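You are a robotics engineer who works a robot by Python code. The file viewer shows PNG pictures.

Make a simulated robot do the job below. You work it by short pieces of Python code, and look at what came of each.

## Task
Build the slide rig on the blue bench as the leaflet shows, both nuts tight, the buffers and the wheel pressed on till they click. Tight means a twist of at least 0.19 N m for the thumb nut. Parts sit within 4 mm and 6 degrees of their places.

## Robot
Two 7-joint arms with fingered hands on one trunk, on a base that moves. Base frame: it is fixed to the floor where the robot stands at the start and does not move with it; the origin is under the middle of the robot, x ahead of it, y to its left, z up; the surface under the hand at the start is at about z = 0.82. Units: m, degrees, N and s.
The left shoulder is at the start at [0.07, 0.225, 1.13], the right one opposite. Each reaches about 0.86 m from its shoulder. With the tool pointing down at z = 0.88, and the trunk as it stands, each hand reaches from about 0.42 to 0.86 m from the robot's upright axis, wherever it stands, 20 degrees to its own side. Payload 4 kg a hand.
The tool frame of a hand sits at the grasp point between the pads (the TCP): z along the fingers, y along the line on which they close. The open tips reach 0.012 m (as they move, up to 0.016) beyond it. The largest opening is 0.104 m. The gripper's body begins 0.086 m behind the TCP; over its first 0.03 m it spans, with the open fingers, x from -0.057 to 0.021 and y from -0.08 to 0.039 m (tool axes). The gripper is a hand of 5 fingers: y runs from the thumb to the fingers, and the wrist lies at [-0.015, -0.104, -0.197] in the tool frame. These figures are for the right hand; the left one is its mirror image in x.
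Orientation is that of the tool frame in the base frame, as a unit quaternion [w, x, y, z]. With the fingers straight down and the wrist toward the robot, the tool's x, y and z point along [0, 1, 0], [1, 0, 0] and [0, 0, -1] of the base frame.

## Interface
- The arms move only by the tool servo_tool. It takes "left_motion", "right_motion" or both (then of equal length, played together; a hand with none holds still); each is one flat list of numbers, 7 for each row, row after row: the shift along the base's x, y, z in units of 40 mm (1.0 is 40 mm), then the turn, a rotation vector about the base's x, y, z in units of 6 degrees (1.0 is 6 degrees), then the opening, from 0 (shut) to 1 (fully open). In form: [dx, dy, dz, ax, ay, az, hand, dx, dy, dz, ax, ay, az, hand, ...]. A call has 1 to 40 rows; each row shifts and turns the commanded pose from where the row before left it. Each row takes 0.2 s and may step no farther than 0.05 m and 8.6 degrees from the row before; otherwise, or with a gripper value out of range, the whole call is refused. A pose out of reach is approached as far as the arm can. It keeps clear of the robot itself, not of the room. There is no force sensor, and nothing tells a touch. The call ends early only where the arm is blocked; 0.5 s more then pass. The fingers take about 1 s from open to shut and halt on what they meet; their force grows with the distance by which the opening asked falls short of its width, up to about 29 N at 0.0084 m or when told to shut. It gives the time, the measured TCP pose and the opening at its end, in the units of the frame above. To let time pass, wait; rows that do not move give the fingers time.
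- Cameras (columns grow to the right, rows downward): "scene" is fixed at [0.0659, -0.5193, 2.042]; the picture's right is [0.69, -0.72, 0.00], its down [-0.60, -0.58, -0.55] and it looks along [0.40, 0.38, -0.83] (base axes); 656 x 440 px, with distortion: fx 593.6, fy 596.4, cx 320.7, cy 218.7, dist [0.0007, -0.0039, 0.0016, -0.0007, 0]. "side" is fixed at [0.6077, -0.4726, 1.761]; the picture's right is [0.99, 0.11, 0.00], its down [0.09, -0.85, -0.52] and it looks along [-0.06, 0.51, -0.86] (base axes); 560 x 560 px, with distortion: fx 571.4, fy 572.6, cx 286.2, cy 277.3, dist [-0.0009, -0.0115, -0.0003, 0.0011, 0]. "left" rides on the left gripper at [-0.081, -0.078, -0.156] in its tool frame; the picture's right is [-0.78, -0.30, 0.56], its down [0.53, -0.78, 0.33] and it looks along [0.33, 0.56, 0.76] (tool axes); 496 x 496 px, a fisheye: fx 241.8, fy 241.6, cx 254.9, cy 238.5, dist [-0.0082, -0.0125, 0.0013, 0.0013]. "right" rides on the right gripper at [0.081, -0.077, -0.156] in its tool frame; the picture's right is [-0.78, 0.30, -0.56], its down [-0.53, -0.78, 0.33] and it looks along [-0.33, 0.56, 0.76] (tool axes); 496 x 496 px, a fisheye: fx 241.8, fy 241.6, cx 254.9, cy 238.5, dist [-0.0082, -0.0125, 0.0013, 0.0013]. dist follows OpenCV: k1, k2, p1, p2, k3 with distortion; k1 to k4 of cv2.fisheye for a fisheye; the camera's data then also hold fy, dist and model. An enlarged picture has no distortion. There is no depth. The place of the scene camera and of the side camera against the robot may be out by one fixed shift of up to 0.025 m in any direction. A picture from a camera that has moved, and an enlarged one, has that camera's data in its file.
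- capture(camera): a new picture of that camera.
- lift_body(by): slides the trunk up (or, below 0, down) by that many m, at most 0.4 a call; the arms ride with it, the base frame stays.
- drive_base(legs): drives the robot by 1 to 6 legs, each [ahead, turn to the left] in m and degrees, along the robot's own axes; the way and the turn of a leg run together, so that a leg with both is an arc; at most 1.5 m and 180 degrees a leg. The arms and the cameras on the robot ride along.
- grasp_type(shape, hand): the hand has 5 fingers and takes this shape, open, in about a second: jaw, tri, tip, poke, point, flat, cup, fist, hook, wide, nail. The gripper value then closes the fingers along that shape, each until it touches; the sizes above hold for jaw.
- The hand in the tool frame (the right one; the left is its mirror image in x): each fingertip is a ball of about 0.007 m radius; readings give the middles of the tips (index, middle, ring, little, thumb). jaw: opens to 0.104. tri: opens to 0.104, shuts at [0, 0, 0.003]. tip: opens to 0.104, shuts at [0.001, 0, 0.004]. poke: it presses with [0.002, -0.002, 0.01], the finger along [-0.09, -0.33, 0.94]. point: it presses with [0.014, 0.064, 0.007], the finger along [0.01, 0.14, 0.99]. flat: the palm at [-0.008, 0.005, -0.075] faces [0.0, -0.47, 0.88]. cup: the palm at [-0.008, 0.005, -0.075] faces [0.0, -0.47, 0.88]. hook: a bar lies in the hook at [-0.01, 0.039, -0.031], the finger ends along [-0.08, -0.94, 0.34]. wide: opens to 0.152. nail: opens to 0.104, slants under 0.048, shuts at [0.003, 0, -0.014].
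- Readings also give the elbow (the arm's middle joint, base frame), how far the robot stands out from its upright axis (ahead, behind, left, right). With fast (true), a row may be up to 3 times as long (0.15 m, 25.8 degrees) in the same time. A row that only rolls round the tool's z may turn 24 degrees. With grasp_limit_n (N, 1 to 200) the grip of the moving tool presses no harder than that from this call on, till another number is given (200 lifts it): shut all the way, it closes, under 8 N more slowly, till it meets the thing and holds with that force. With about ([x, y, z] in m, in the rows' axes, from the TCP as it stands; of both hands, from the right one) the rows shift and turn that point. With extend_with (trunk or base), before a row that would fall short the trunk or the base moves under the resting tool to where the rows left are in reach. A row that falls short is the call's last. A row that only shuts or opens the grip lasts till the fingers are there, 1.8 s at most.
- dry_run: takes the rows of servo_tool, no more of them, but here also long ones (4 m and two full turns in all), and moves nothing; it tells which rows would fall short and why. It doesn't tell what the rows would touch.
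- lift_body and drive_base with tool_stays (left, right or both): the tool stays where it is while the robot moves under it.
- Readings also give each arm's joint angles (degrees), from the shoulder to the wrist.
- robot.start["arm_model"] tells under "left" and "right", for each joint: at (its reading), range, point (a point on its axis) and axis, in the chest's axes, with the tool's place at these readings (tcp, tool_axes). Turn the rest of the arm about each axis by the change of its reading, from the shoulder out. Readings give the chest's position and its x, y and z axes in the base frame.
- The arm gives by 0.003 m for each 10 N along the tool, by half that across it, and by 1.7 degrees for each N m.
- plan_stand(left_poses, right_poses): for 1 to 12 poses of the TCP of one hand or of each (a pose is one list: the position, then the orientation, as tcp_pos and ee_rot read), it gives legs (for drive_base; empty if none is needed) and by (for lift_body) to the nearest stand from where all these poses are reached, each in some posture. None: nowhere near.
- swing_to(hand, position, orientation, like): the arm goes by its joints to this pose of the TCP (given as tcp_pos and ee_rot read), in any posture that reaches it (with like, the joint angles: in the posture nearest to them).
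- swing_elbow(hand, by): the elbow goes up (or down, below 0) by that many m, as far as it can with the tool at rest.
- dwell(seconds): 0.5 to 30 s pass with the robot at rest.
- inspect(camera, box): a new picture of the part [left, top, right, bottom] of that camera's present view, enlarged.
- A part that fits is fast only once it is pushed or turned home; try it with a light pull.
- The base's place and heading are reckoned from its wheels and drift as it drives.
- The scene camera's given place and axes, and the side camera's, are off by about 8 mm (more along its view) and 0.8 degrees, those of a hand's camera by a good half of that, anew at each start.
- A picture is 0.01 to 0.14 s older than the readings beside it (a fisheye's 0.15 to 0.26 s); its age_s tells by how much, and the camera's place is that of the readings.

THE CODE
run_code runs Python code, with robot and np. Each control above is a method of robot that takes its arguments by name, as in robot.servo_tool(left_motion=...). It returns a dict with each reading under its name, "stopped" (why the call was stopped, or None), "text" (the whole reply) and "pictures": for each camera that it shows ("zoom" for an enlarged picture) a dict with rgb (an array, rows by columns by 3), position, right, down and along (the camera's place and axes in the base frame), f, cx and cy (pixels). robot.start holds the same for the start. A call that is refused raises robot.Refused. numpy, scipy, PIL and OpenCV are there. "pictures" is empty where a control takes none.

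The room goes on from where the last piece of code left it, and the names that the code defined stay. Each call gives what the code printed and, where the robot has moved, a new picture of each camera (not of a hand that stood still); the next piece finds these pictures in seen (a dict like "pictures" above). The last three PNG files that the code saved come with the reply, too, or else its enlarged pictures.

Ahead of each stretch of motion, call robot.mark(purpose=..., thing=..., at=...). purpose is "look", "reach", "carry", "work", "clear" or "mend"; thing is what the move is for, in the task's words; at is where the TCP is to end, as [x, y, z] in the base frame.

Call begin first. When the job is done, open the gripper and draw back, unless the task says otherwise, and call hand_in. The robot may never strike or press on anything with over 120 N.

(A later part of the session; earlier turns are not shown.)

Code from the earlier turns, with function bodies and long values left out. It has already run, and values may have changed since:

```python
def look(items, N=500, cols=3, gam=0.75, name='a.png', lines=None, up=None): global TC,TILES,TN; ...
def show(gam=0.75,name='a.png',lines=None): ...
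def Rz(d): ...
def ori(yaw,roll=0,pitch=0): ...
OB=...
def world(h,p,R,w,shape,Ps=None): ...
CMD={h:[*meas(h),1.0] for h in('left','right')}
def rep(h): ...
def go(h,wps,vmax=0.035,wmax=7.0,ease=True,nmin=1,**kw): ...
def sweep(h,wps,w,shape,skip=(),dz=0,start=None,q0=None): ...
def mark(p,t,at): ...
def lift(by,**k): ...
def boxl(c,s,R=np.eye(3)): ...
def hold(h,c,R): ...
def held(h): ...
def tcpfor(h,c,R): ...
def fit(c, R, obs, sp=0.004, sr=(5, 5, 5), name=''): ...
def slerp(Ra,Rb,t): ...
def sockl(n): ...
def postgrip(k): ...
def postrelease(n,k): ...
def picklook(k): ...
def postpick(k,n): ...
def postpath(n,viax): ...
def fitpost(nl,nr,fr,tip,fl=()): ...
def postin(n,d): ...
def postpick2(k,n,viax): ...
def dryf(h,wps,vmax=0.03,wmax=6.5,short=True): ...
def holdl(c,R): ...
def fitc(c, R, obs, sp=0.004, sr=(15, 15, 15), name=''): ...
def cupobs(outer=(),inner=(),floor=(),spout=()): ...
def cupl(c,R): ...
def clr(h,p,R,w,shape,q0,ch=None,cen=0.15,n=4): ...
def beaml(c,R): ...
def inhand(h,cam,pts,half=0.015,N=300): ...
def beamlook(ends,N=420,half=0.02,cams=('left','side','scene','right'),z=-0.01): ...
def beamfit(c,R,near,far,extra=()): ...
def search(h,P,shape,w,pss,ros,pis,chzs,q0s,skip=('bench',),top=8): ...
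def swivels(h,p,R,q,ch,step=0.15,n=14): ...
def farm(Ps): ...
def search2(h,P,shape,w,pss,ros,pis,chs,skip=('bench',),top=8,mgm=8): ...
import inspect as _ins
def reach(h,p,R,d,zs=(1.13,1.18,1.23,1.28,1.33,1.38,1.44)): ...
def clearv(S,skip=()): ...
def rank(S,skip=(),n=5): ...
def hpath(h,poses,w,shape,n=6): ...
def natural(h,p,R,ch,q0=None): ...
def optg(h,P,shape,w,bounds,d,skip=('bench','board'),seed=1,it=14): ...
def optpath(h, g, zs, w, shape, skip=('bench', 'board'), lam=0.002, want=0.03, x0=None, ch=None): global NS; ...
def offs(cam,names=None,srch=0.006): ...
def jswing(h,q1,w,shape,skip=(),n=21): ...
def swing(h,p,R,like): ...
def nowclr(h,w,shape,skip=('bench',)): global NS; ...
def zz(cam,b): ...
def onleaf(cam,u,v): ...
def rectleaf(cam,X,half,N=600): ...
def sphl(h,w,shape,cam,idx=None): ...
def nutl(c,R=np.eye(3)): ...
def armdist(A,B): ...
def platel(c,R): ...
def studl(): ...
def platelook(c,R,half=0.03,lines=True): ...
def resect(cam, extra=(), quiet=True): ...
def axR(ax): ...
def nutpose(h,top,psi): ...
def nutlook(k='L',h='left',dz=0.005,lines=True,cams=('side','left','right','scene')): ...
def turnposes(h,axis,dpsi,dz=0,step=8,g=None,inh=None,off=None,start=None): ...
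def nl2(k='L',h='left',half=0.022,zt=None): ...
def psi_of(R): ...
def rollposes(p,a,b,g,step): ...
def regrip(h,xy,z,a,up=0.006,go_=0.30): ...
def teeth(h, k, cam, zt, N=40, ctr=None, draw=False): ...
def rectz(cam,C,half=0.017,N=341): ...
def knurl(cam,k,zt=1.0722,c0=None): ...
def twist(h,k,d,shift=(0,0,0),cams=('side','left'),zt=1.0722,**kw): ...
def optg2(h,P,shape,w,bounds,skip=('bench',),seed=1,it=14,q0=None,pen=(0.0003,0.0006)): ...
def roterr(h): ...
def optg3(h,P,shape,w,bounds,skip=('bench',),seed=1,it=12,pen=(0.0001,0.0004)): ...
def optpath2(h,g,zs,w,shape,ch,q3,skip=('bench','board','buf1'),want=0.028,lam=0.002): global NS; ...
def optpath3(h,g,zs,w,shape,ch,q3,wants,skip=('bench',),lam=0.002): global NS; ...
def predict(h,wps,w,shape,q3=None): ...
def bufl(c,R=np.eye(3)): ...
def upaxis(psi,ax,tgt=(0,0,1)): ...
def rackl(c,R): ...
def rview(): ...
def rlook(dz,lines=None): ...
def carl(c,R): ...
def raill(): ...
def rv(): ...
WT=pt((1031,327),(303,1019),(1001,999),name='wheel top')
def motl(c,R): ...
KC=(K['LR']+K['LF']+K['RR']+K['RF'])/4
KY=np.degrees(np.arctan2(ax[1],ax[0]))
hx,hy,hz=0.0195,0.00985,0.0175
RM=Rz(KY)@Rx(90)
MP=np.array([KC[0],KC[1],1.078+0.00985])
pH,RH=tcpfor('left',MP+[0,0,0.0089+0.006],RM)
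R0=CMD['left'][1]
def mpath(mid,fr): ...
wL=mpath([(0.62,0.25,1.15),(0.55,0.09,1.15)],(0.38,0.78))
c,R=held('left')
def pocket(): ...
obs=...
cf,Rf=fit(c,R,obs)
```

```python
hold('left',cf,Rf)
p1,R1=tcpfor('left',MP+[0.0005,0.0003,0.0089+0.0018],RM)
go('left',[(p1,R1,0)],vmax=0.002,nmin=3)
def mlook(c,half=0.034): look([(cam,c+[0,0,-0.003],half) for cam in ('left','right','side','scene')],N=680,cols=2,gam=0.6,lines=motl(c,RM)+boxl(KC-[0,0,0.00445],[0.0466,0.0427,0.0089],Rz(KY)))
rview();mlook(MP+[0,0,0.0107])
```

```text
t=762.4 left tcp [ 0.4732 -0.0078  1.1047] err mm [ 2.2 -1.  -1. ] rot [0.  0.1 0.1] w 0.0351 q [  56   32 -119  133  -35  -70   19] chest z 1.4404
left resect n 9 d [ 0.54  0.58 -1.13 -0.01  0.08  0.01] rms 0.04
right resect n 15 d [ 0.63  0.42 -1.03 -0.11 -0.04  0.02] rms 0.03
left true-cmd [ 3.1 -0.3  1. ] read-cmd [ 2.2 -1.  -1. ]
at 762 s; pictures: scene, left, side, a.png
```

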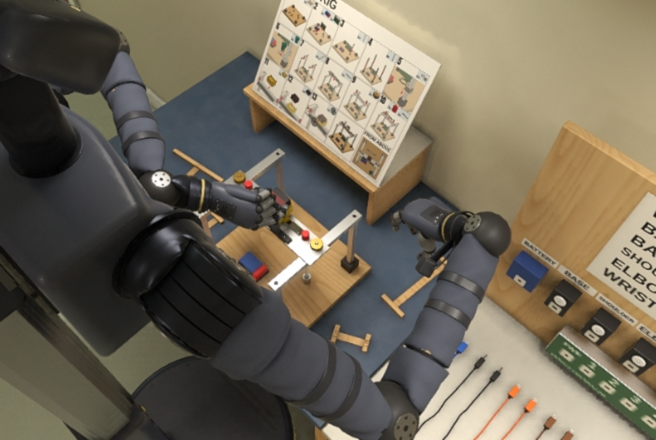

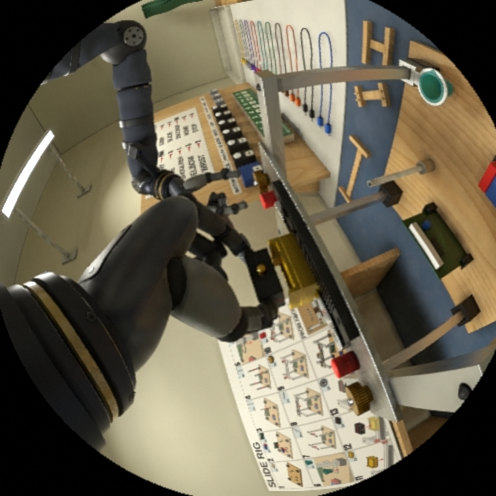

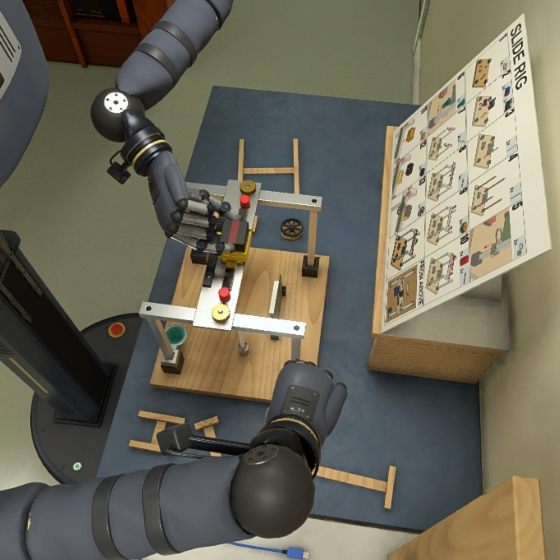

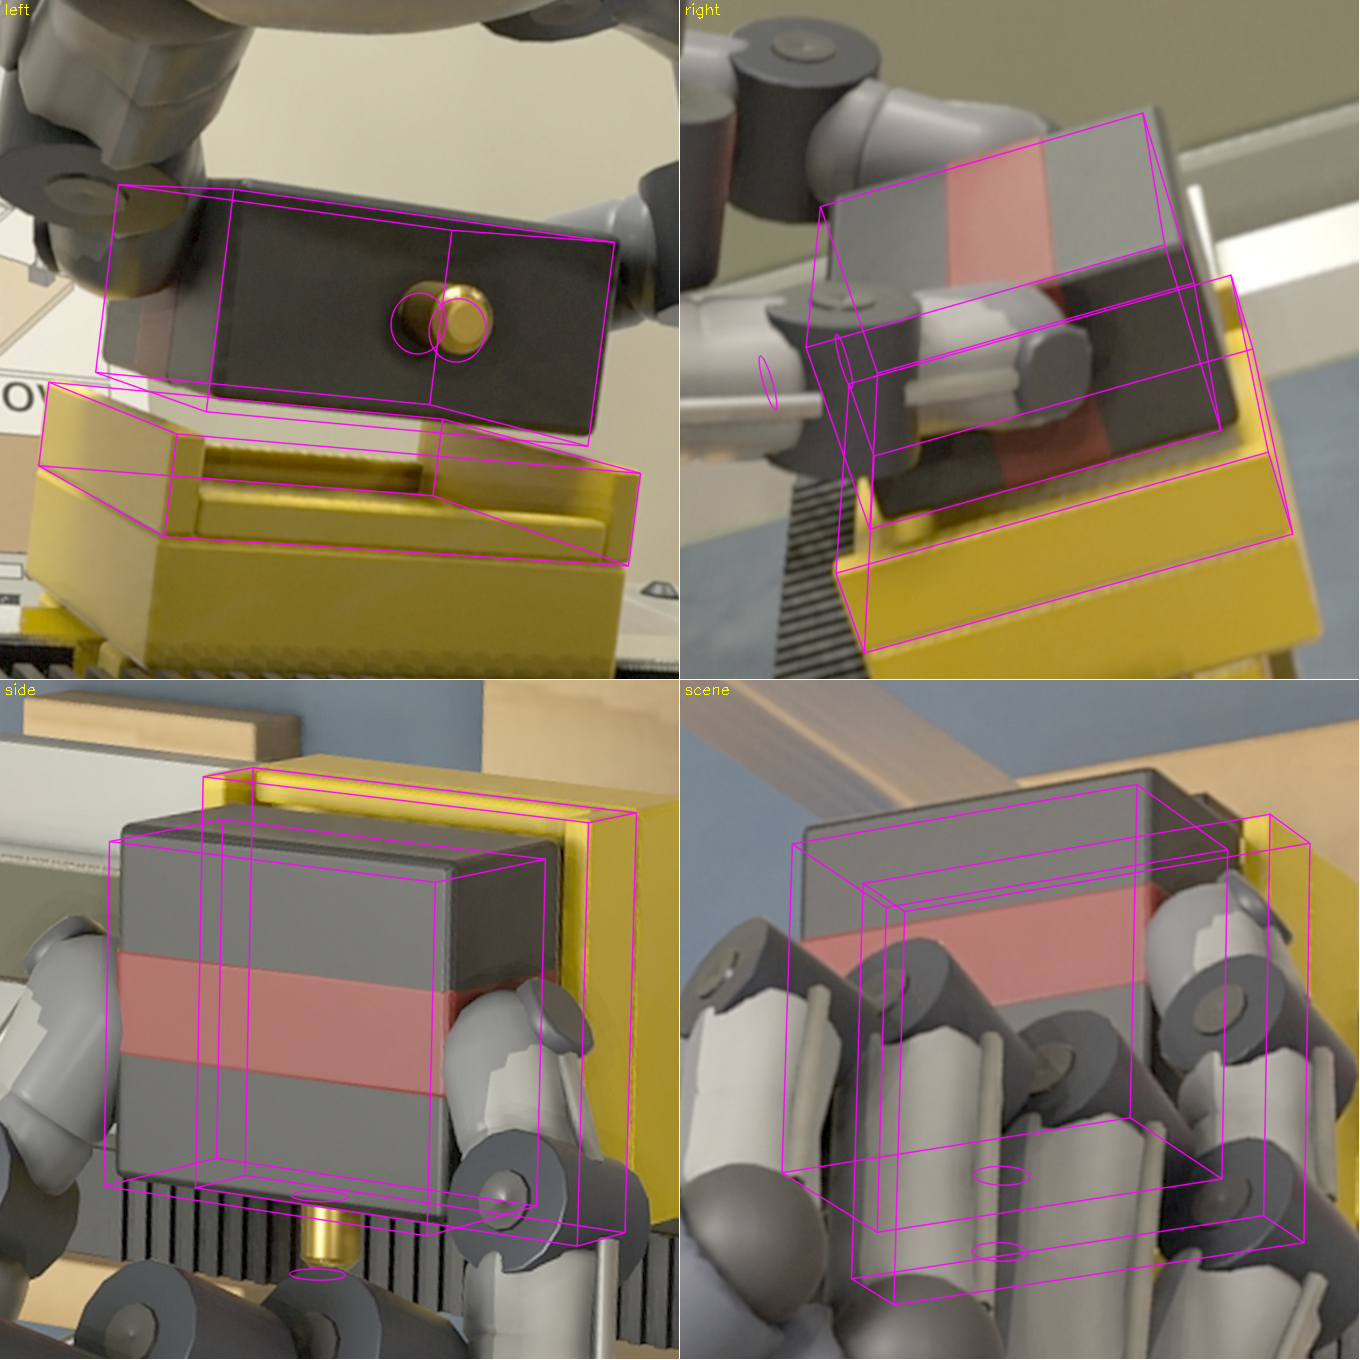

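```python
p2=p1+[-0.0014,0.0011,-0.0016]
go('left',[(p2,R1,0)],vmax=0.001,nmin=2)
rview();mlook(MP+[0,0,0.0100])
```

```text
t=763.7 left tcp [ 0.4714 -0.005   1.1041] err mm [1.8 0.7 0. ] rot [0.1 0.1 0.1] w 0.0334 q [  56   32 -120  133  -36  -70   20] chest z 1.4404
left resect n 9 d [-0.63 -0.94 -0.68 -0.04  0.01  0.01] rms 0.04
right resect n 15 d [ 0.62  0.35 -1.04 -0.11 -0.05  0.02] rms 0.04
left true-cmd [1.6 0.9 0.4] read-cmd [1.8 0.7 0. ]
at 764 s; pictures: scene, left, side, a.png
```

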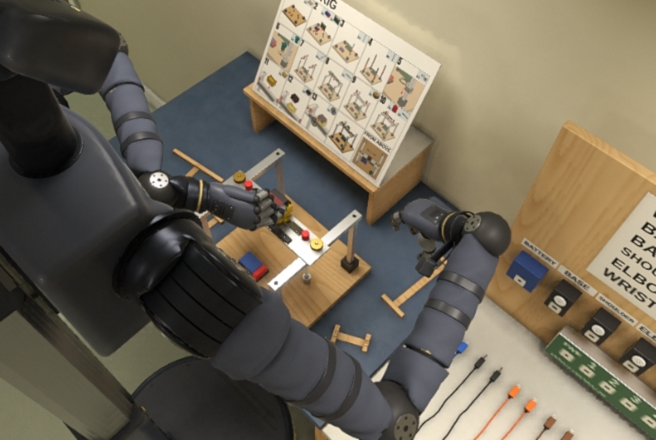

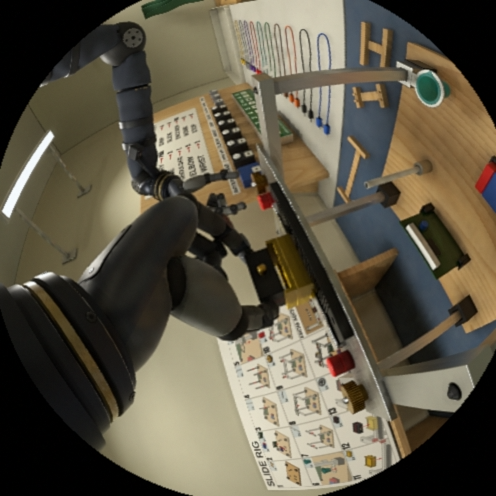

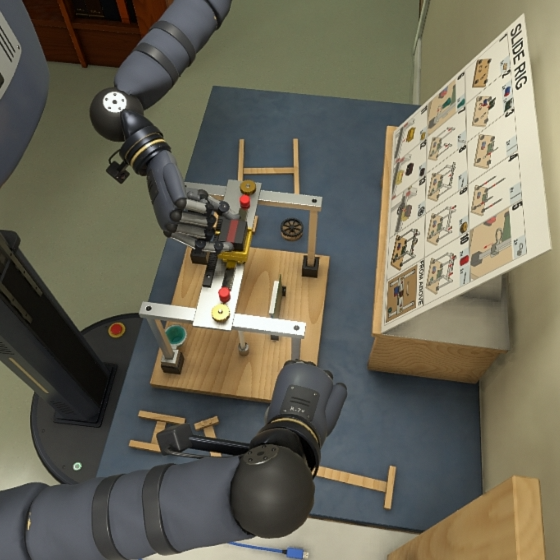

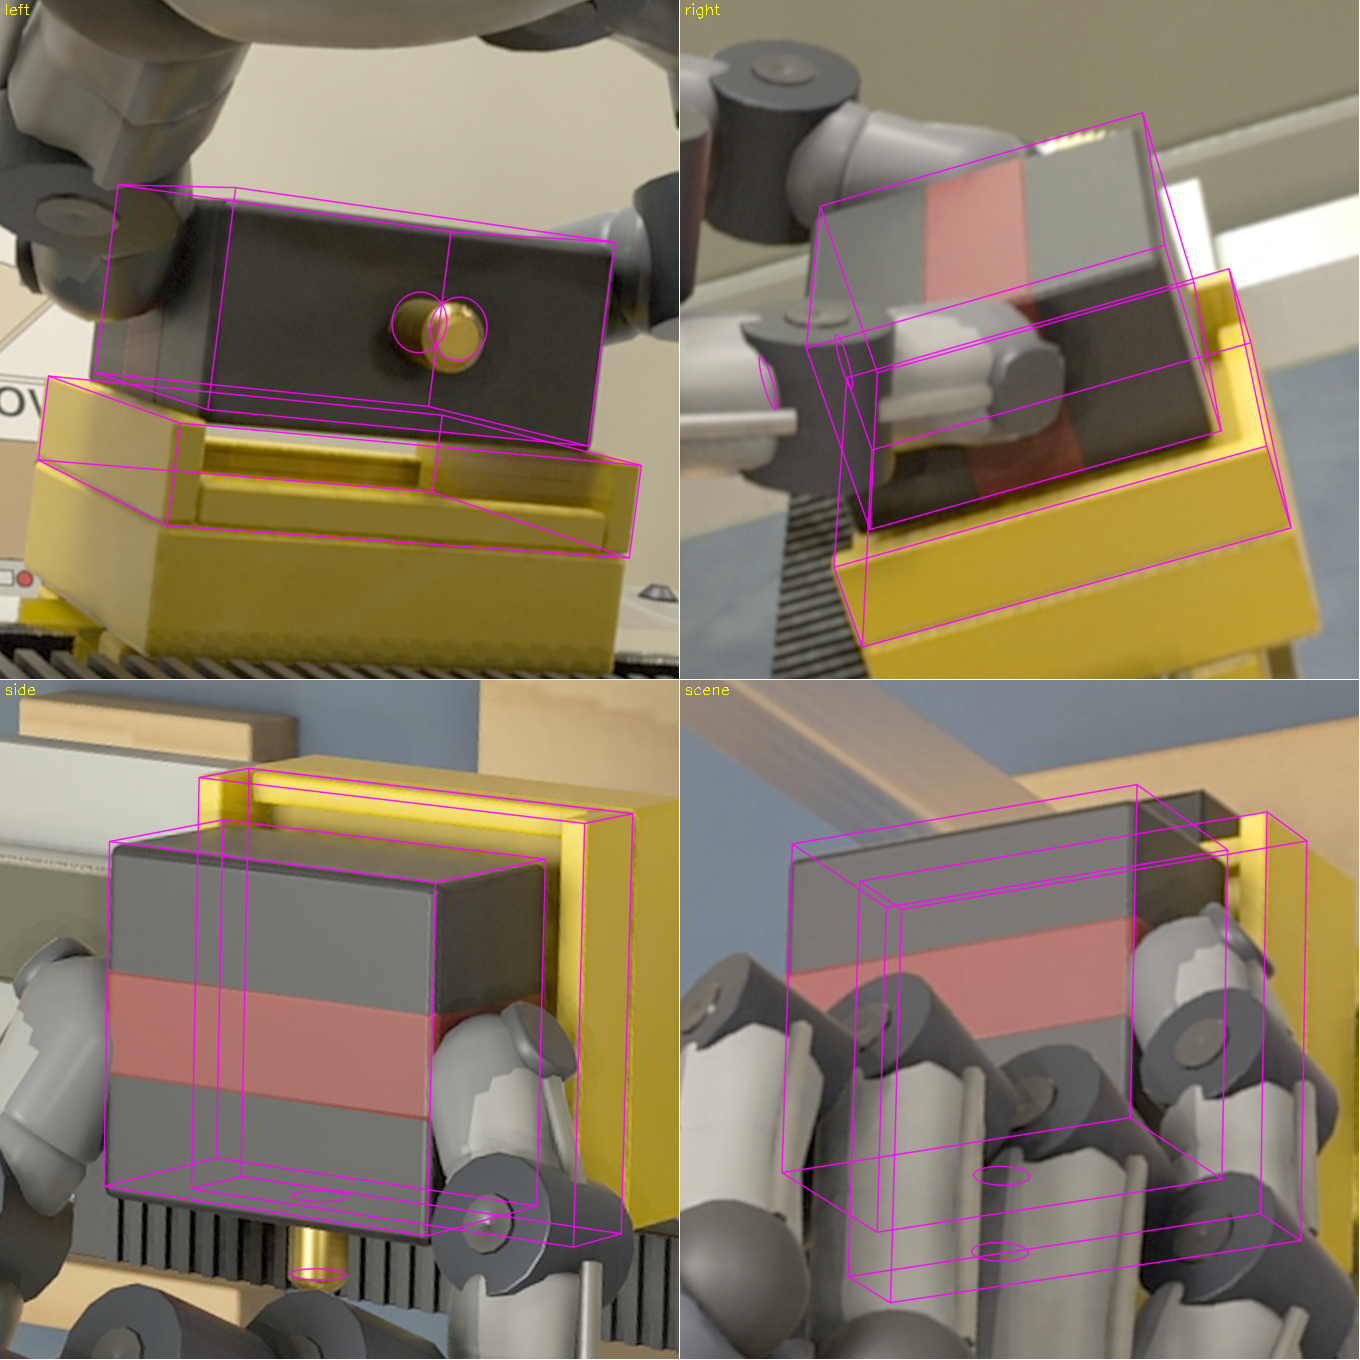

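```python
p3=p2+[0.0002,0.0002,-0.0038]
go('left',[(p3,R1,0)],vmax=0.0015,nmin=3)
rview();mlook(MP+[0,0,0.0055])
```

```text
t=764.8 left tcp [ 0.4725 -0.0057  1.0991] err mm [ 2.7 -0.2 -1.2] rot [0.1 0.1 0.1] w 0.0334 q [  56   32 -120  132  -37  -69   20] chest z 1.4404
left resect n 9 d [-1.21 -1.17 -1.02  0.02 -0.03  0.  ] rms 0.04
right resect n 15 d [ 0.59  0.29 -1.1  -0.11 -0.05  0.01] rms 0.03
left true-cmd [1.2 0.1 0.7] read-cmd [ 2.7 -0.2 -1.2]
at 765 s; pictures: scene, left, side, a.png
```

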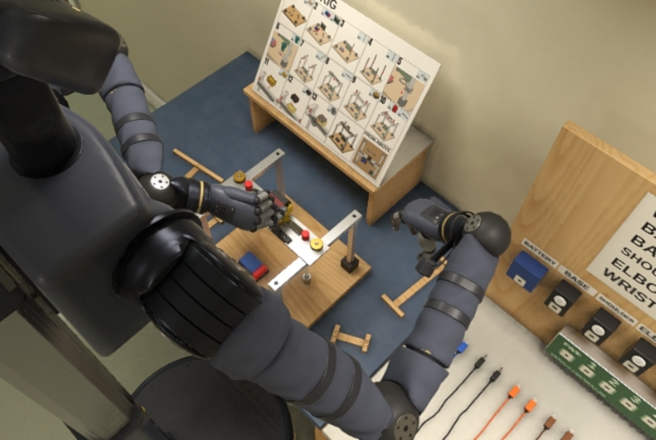

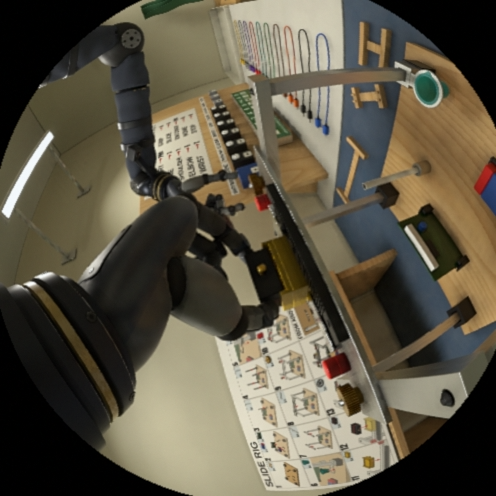

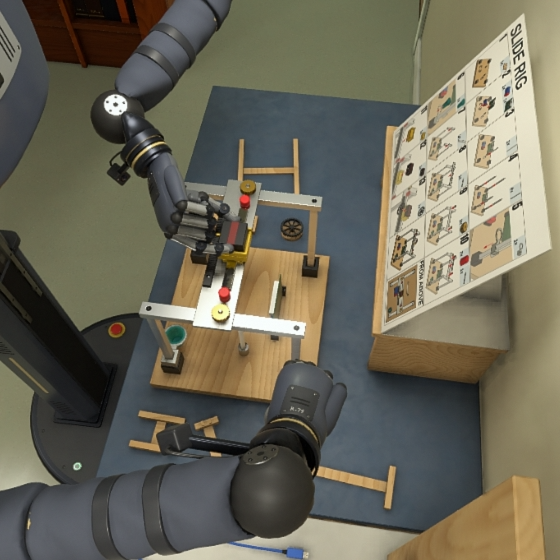

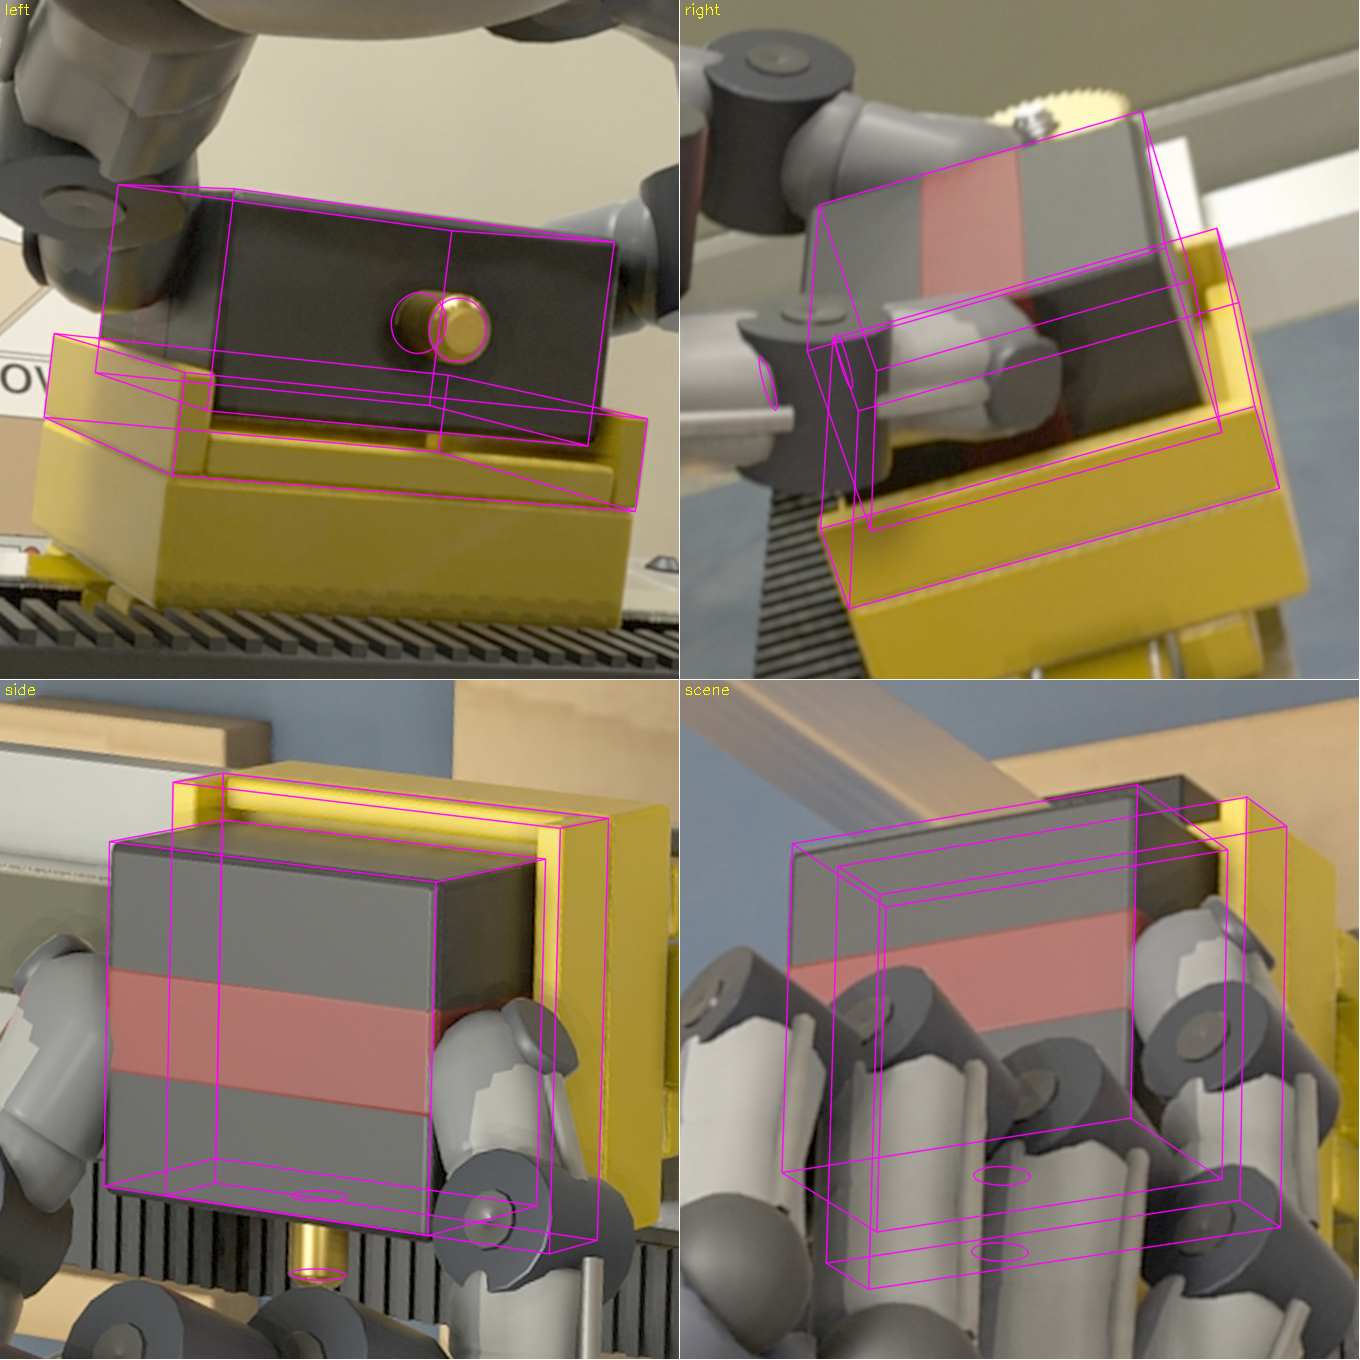

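```python
p4=p3+[0.0003,0.0001,-0.0038]
mark('carry','motor',p4)
go('left',[(p4,R1,0)],vmax=0.0015,nmin=3)
rview();mlook(MP+[0,0,0.0017])
```

```text
t=766.3 left tcp [ 0.4727 -0.0068  1.0949] err mm [ 2.6 -1.4 -1.6] rot [0.  0.1 0.1] w 0.0337 q [  55   32 -120  132  -37  -69   20] chest z 1.4404
left resect n 9 d [-0.4   0.24 -1.24 -0.05  0.02 -0.02] rms 0.04
right resect n 15 d [ 0.58  0.06 -1.01 -0.11 -0.05  0.01] rms 0.04
left true-cmd [ 2.5 -0.9  0.3] read-cmd [ 2.6 -1.4 -1.6]
at 766 s; pictures: scene, left, side, a.png
```

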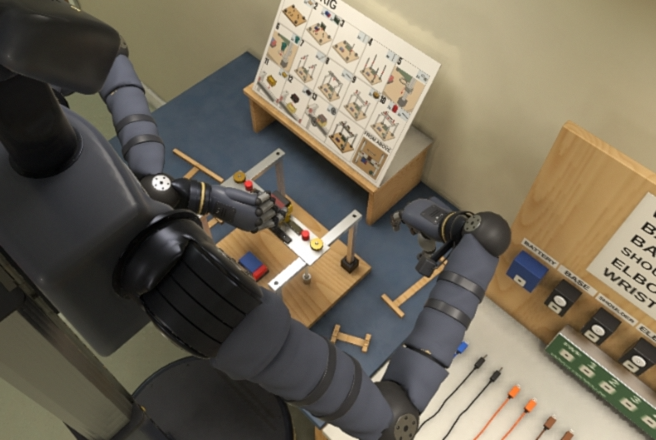

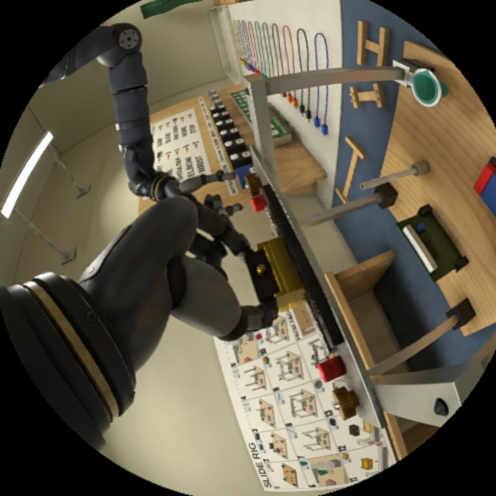

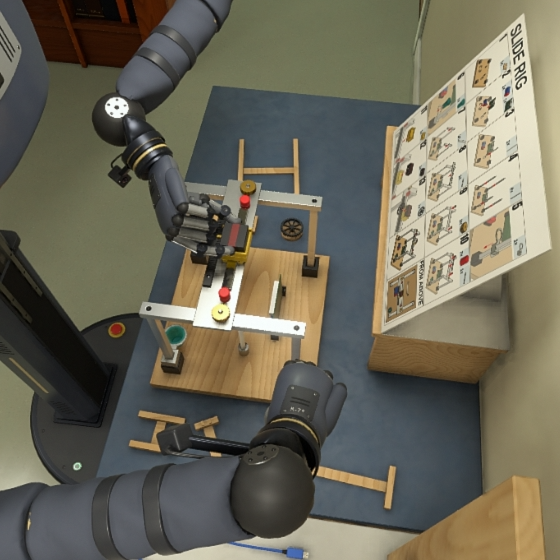

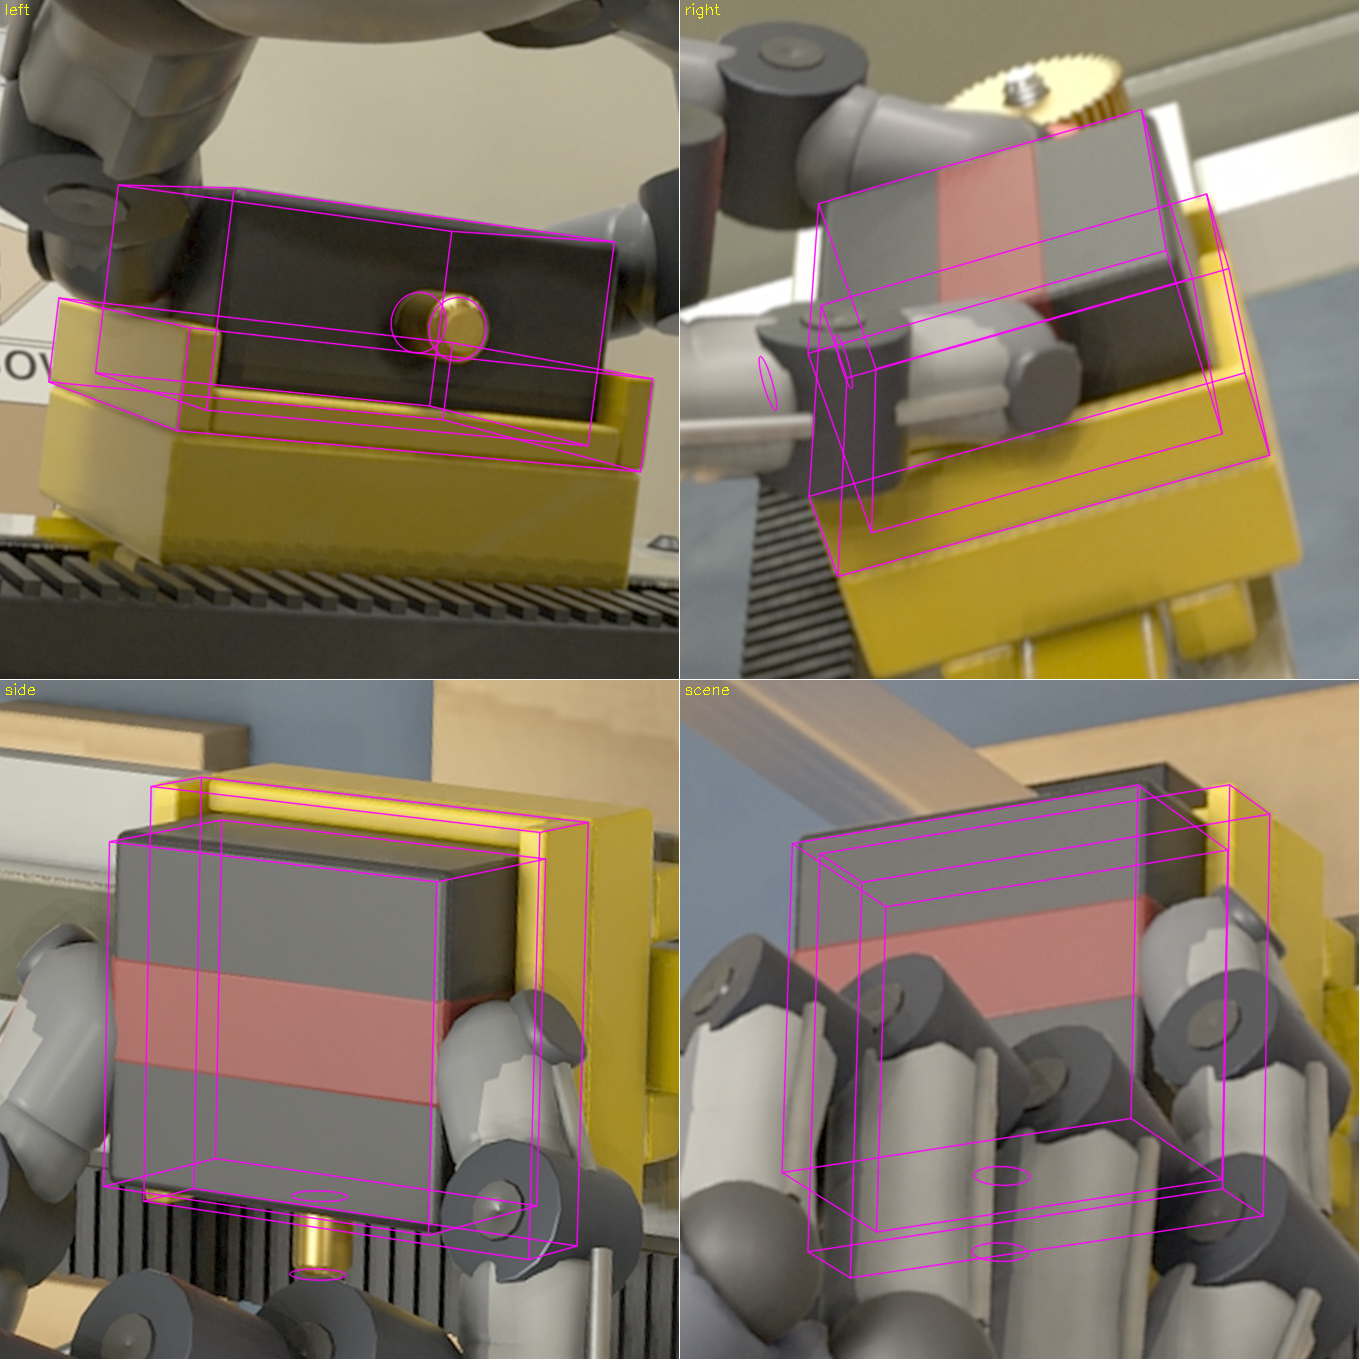

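```python
mark('clear','motor',p4+[-0.01,0,0.04])
go('left',[(p4,R1,0.56)],nmin=2)
rview();mlook(MP)
```

```text
t=768.0 left tcp [ 0.4726 -0.0067  1.0951] err mm [ 2.5 -1.3 -1.4] rot [0.  0.1 0.1] w 0.0595 q [  55   32 -120  132  -37  -69   20] chest z 1.4404
left resect n 8 d [-0.1   0.34 -1.92 -0.05  0.03 -0.01] rms 0.04
right resect n 15 d [ 0.61  0.23 -0.98 -0.11 -0.05  0.01] rms 0.03
left true-cmd [ 1.9 -0.2  0.2] read-cmd [ 2.5 -1.3 -1.4]
at 768 s; pictures: scene, left, side, a.png
```

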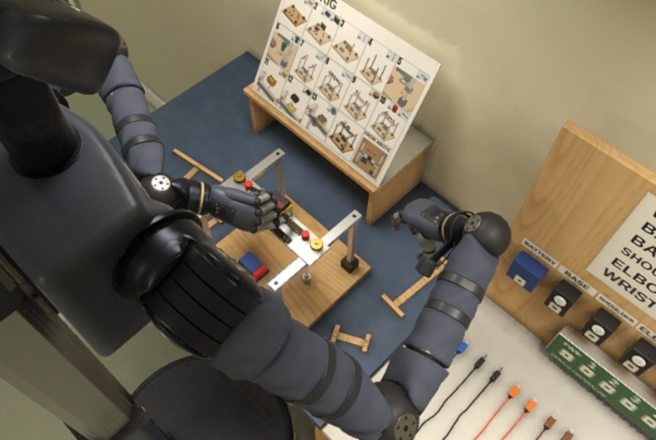

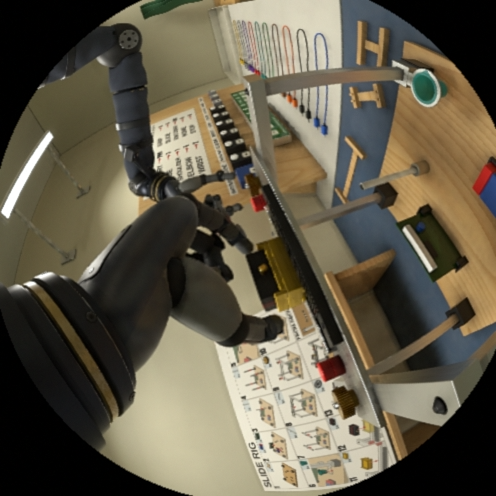

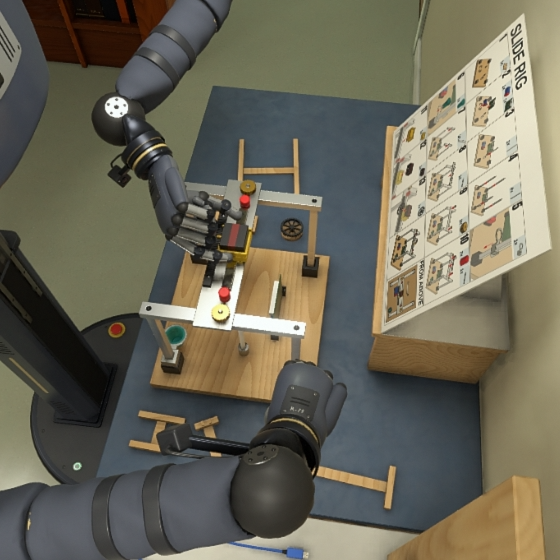

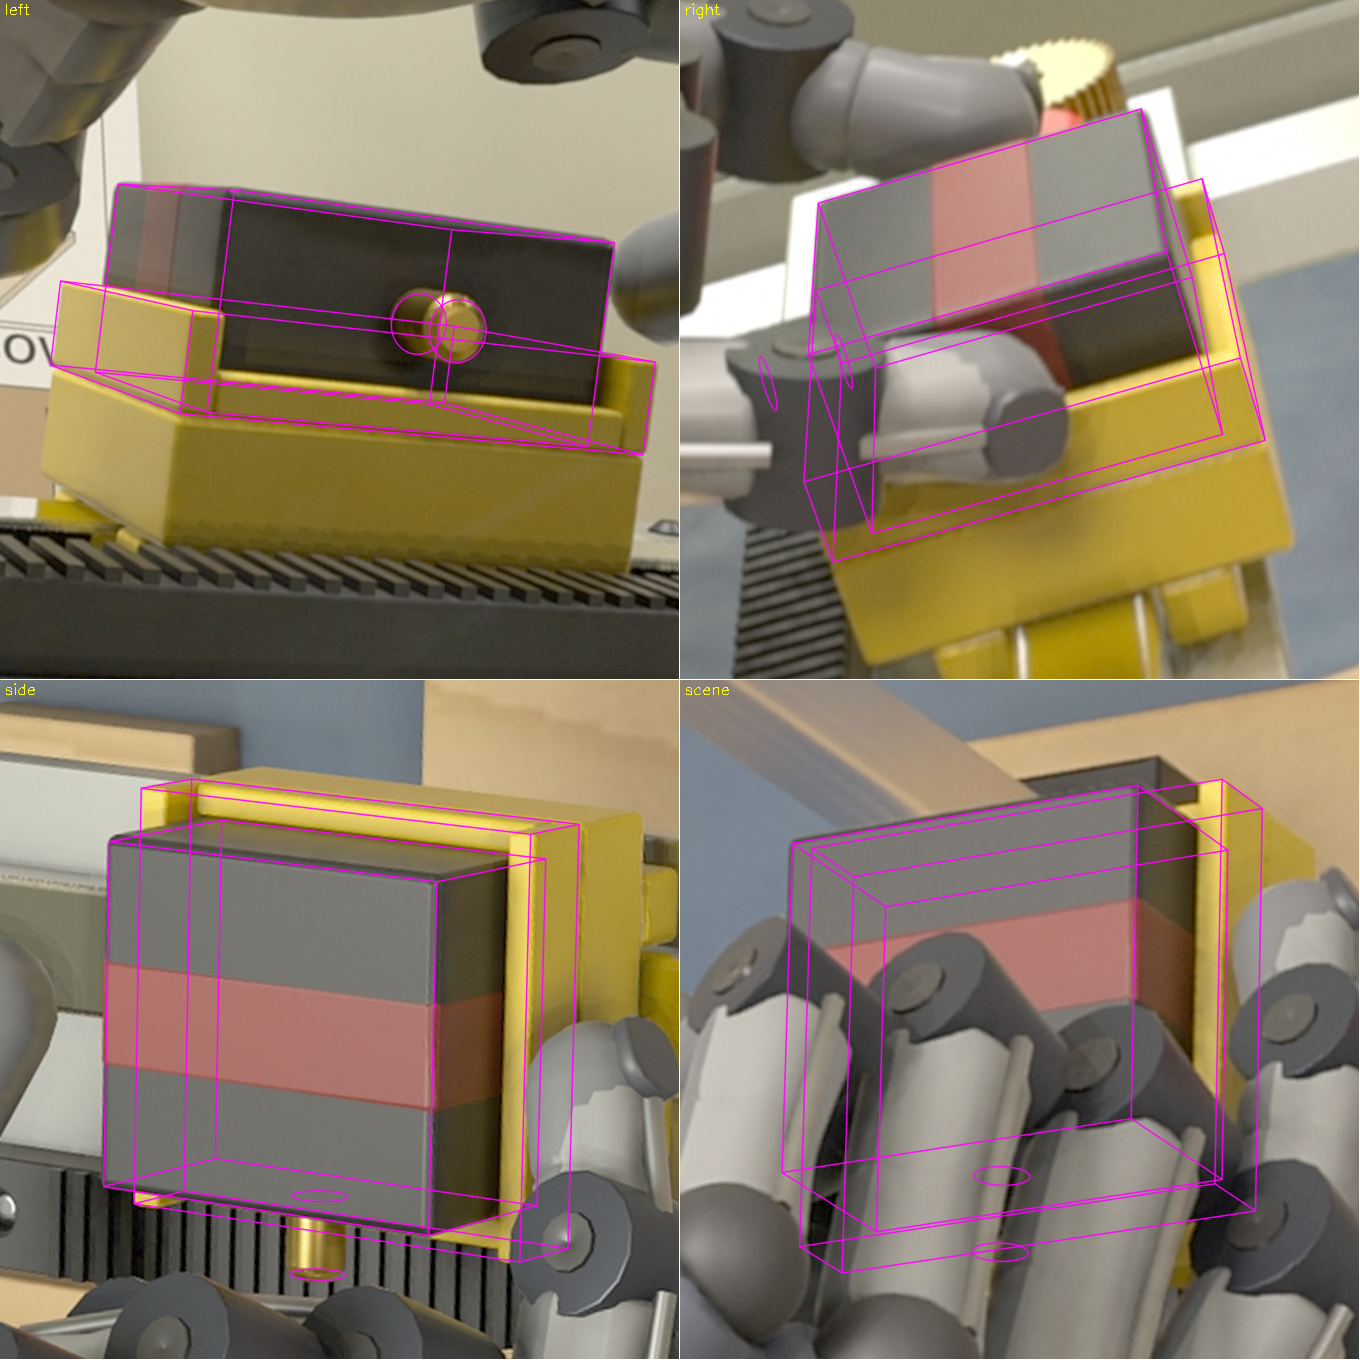

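```python
OB['motor']=(MP.copy(),np.array([0.0195,0.0099,0.0175]),RM)
RW=ori(KY,90);print(RW.round(2))
SH=MP+RM@[0,0,0.0255];print('shaft tip',SH)
pW=MP+RM@[0,0,0.0175+0.0105+0.0045];print(pW)
for dx in (0.0,-0.025,-0.045):
    dryf('left',[(p4+[-0.02,0,0.03],slerp(R1,RW,0.4),0.5),(pW+[dx,0,0.02],RW,0.5),(pW+[dx,0,0],RW,0.5)])
predict('left',[(p4+[-0.02,0,0.03],slerp(R1,RW,0.4),0.5),(pW+[-0.025,0,0.02],RW,0.5),(pW+[-0.025,0,0],RW,0.5),(pW,RW,0.5)],0.05,'tri')
Rg=ori(-90);pg=np.array([WT[0],WT[1],0.8383+0.0038])
wL=[(p4+[0,0,0.035],R1,0.56),(np.array([0.54,0.08,1.16]),slerp(R1,Rg,0.4),0.56),(np.array([0.555,0.20,1.12]),slerp(R1,Rg,0.85),0.56),(pg+[0.003,0.012,0.12],Rg,0.57),(pg+[0,0,0.022],Rg,0.57)]
sweep('left',wL[1:],0.06,'tri',skip=('bench','wheel'),start=wL[0]);predict('left',wL,0.05,'tri');dryf('left',wL)
```

```text
[[ 0.42 -0.03  0.91]
 [-0.01 -1.   -0.03]
 [ 0.91  0.   -0.42]]
shaft tip [ 0.451  -0.0044  1.0878]
[ 0.444  -0.0042  1.0878]
5 every row is in reach
5 every row is in reach
6 every row is in reach
[ 0.45  -0.005  1.126] [  55.   32. -120.  138.  -36.  -75.   16.] [(145, 'beamL', 1), (145, 'psNL', 1)]
[ 0.419 -0.004  1.108] [  49.   30. -123.  137.  -44.  -79.   15.] [(138, 'beamL', 2), (140, 'psNL', 2)]
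[ 0.419 -0.004  1.088] [  48.   30. -124.  134.  -46.  -77.   17.] [(124, 'beamL', 2), (126, 'psNL', 2)]
[ 0.444 -0.004  1.088] [  51.   31. -123.  132.  -43.  -73.   19.] [(114, 'beamL', 1), (115, 'psNL', 1)]
sweep left clear (0.0193, 'board', 4, 16) margin 4 err 0.0 q [ 39.  25. -61.  41.  99. -78. -85.]
[ 0.47  -0.005  1.131] [  58.   33. -118.  138.  -32.  -72.   17.] [(145, 'beamL', 0), (145, 'psNL', 0)]
[0.54 0.08 1.16] [  98.   50. -122.  132.   40.  -29.    8.] [(231, 'nutL', 0), (234, 'studL', 0)]
[0.555 0.2   1.12 ] [ 103.   50. -132.   97.  143.  -48.  -74.] [(200, 'leaf', 0), (253, 'wall', 0)]
[0.543 0.215 0.962] [  75.   37. -126.   66.  152.  -58.  -88.] [(88, 'leaf', 0), (120, 'shelf', 0)]
[0.54  0.203 0.864] [  58.   25. -120.   41.  154.  -63.  -97.] [(38, 'shelf', 0), (42, 'leaf', 0)]
23 every row is in reach
at 768 s; pictures: scene, side
```

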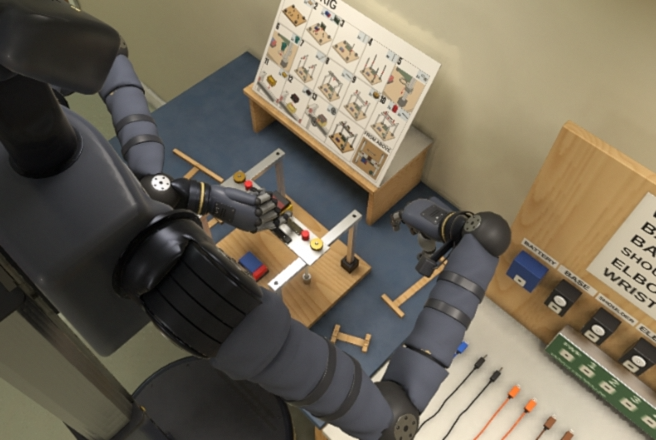

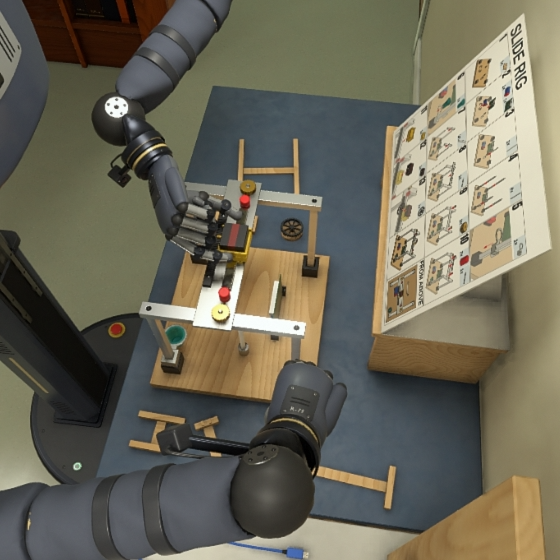

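```python
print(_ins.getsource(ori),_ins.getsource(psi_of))
R0=np.array([[0,1.,0],[1,0,0],[0,0,-1]])
print(ori(0),ori(0,-45).round(2))
RW=ori(KY,90);print(RW.round(2))
for dx in (0.0,-0.025,-0.045):
    dryf('left',[(p4+[-0.02,0,0.03],slerp(R1,RW,0.4),0.5),(pW+[dx,0,0.02],RW,0.5),(pW+[dx,0,0],RW,0.5)])
predict('left',[(p4+[-0.02,0,0.03],slerp(R1,RW,0.4),0.5),(pW+[-0.025,0,0.02],RW,0.5),(pW+[-0.025,0,0],RW,0.5),(pW,RW,0.5)],0.05,'tri')
Rg=ori(-90);pg=np.array([WT[0],WT[1],0.8383+0.0038])
wL=[(p4+[0,0,0.035],R1,0.56),(np.array([0.54,0.08,1.16]),slerp(R1,Rg,0.4),0.56),(np.array([0.555,0.20,1.12]),slerp(R1,Rg,0.85),0.56),(pg+[0.003,0.012,0.12],Rg,0.57),(pg+[0,0,0.022],Rg,0.57)]
sweep('left',wL[1:],0.06,'tri',skip=('bench','wheel'),start=wL[0]);predict('left',wL,0.05,'tri');dryf('left',wL)
print(reach('left',pg,Rg,0.1107))
```

```text
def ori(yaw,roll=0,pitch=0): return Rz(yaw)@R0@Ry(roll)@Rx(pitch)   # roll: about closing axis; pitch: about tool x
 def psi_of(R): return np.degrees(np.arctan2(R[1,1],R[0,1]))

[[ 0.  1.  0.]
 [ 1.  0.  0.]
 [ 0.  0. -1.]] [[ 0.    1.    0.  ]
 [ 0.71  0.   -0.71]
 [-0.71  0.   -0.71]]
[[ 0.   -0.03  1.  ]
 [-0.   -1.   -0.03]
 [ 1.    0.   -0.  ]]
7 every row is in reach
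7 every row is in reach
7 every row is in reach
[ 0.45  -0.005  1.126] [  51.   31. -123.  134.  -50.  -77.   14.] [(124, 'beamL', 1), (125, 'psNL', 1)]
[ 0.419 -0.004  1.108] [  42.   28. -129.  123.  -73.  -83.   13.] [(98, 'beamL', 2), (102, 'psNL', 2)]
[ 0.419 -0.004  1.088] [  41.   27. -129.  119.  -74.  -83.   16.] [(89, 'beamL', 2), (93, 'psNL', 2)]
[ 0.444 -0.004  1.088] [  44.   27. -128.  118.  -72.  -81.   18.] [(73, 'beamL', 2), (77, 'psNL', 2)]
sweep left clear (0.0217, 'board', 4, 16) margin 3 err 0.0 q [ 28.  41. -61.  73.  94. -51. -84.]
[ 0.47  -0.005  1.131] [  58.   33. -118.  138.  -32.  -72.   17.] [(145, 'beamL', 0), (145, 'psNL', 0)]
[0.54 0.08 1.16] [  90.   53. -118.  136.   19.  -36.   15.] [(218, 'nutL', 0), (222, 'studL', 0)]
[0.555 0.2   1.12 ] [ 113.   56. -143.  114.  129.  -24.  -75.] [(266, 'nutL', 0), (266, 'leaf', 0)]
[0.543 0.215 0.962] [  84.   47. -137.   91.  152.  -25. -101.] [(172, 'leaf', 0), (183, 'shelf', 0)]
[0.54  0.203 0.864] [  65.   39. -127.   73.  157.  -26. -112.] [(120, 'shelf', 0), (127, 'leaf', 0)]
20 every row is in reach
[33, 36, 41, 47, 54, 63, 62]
at 768 s; pictures: scene, side
```

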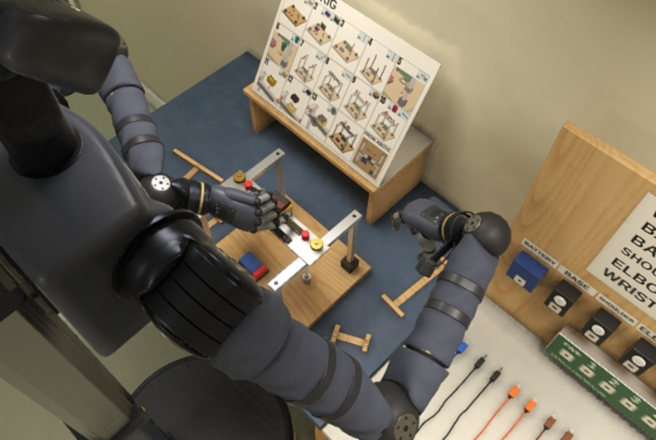

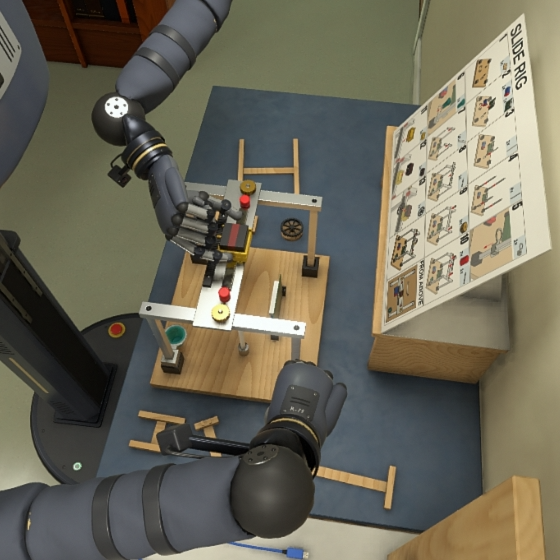

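```python
Rg=ori(-65)
wL=[(p4+[0.003,0,0.035],R1,0.56),(np.array([0.535,0.08,1.155]),slerp(R1,Rg,0.4),0.56),(np.array([0.55,0.20,1.10]),slerp(R1,Rg,0.85),0.56),(pg+[0.0,0.012,0.11],Rg,0.57),(pg+[0,0,0.022],Rg,0.57)]
sweep('left',wL[1:],0.06,'tri',skip=('bench','wheel'),start=wL[0]);predict('left',wL,0.05,'tri');dryf('left',wL)
print(rank(world('left',pg,Rg,0.06,'tri'),('bench','wheel'),4))
pH=pW+[-0.018,0,0.001]
wC=[(pg+[0,0.005,0.06],Rg,0),(np.array([0.51,0.235,1.0]),slerp(Rg,RW,0.25),0),(np.array([0.475,0.20,1.11]),slerp(Rg,RW,0.65),0),(np.array([0.43,0.09,1.12]),slerp(Rg,RW,0.92),0),(pH+[-0.008,0.012,0.012],RW,0),(pH,RW,0)]
sweep('left',wC[:-1],0.046,'tri',skip=('bench','wheel','board'),start=(pg,Rg,0),q0=np.array([60,45,-120,75,140,-25,-90.]))
```

```text
sweep left clear (0.0222, 'board', 0, 15) margin 3 err 0.0 q [ 27.  47. -69.  83.  84. -29. -52.]
[ 0.473 -0.005  1.131] [  59.   33. -118.  137.  -32.  -72.   17.] [(144, 'beamL', 0), (144, 'psNL', 0)]
[0.535 0.08  1.155] [  79.   53. -111.  139.    9.  -47.   25.] [(208, 'nutL', 0), (213, 'studL', 0)]
[0.55 0.2  1.1 ] [ 102.   63. -134.  121.   71.  -19.   -8.] [(239, 'nutL', 0), (245, 'studL', 0)]
[0.54  0.215 0.952] [  87.   46. -147.   99.   60.    4.   12.] [(169, 'top', 0), (169, 'nutL', 0)]
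[0.54  0.203 0.864] [  72.   38. -142.   83.   67.   10.    4.] [(136, 'top', 0), (144, 'nutL', 0)]
20 every row is in reach
[(12, 'board', 1), (31, 'sFL', 2), (42, 'psFL', 2), (51, 'rkrest', 12)]
sweep left clear (0.0251, 'rack', 0, 16) margin 5 err 0.0 q [ -9.  38. -72. 122. -96. -38.  11.]
at 768 s; pictures: scene, side
```

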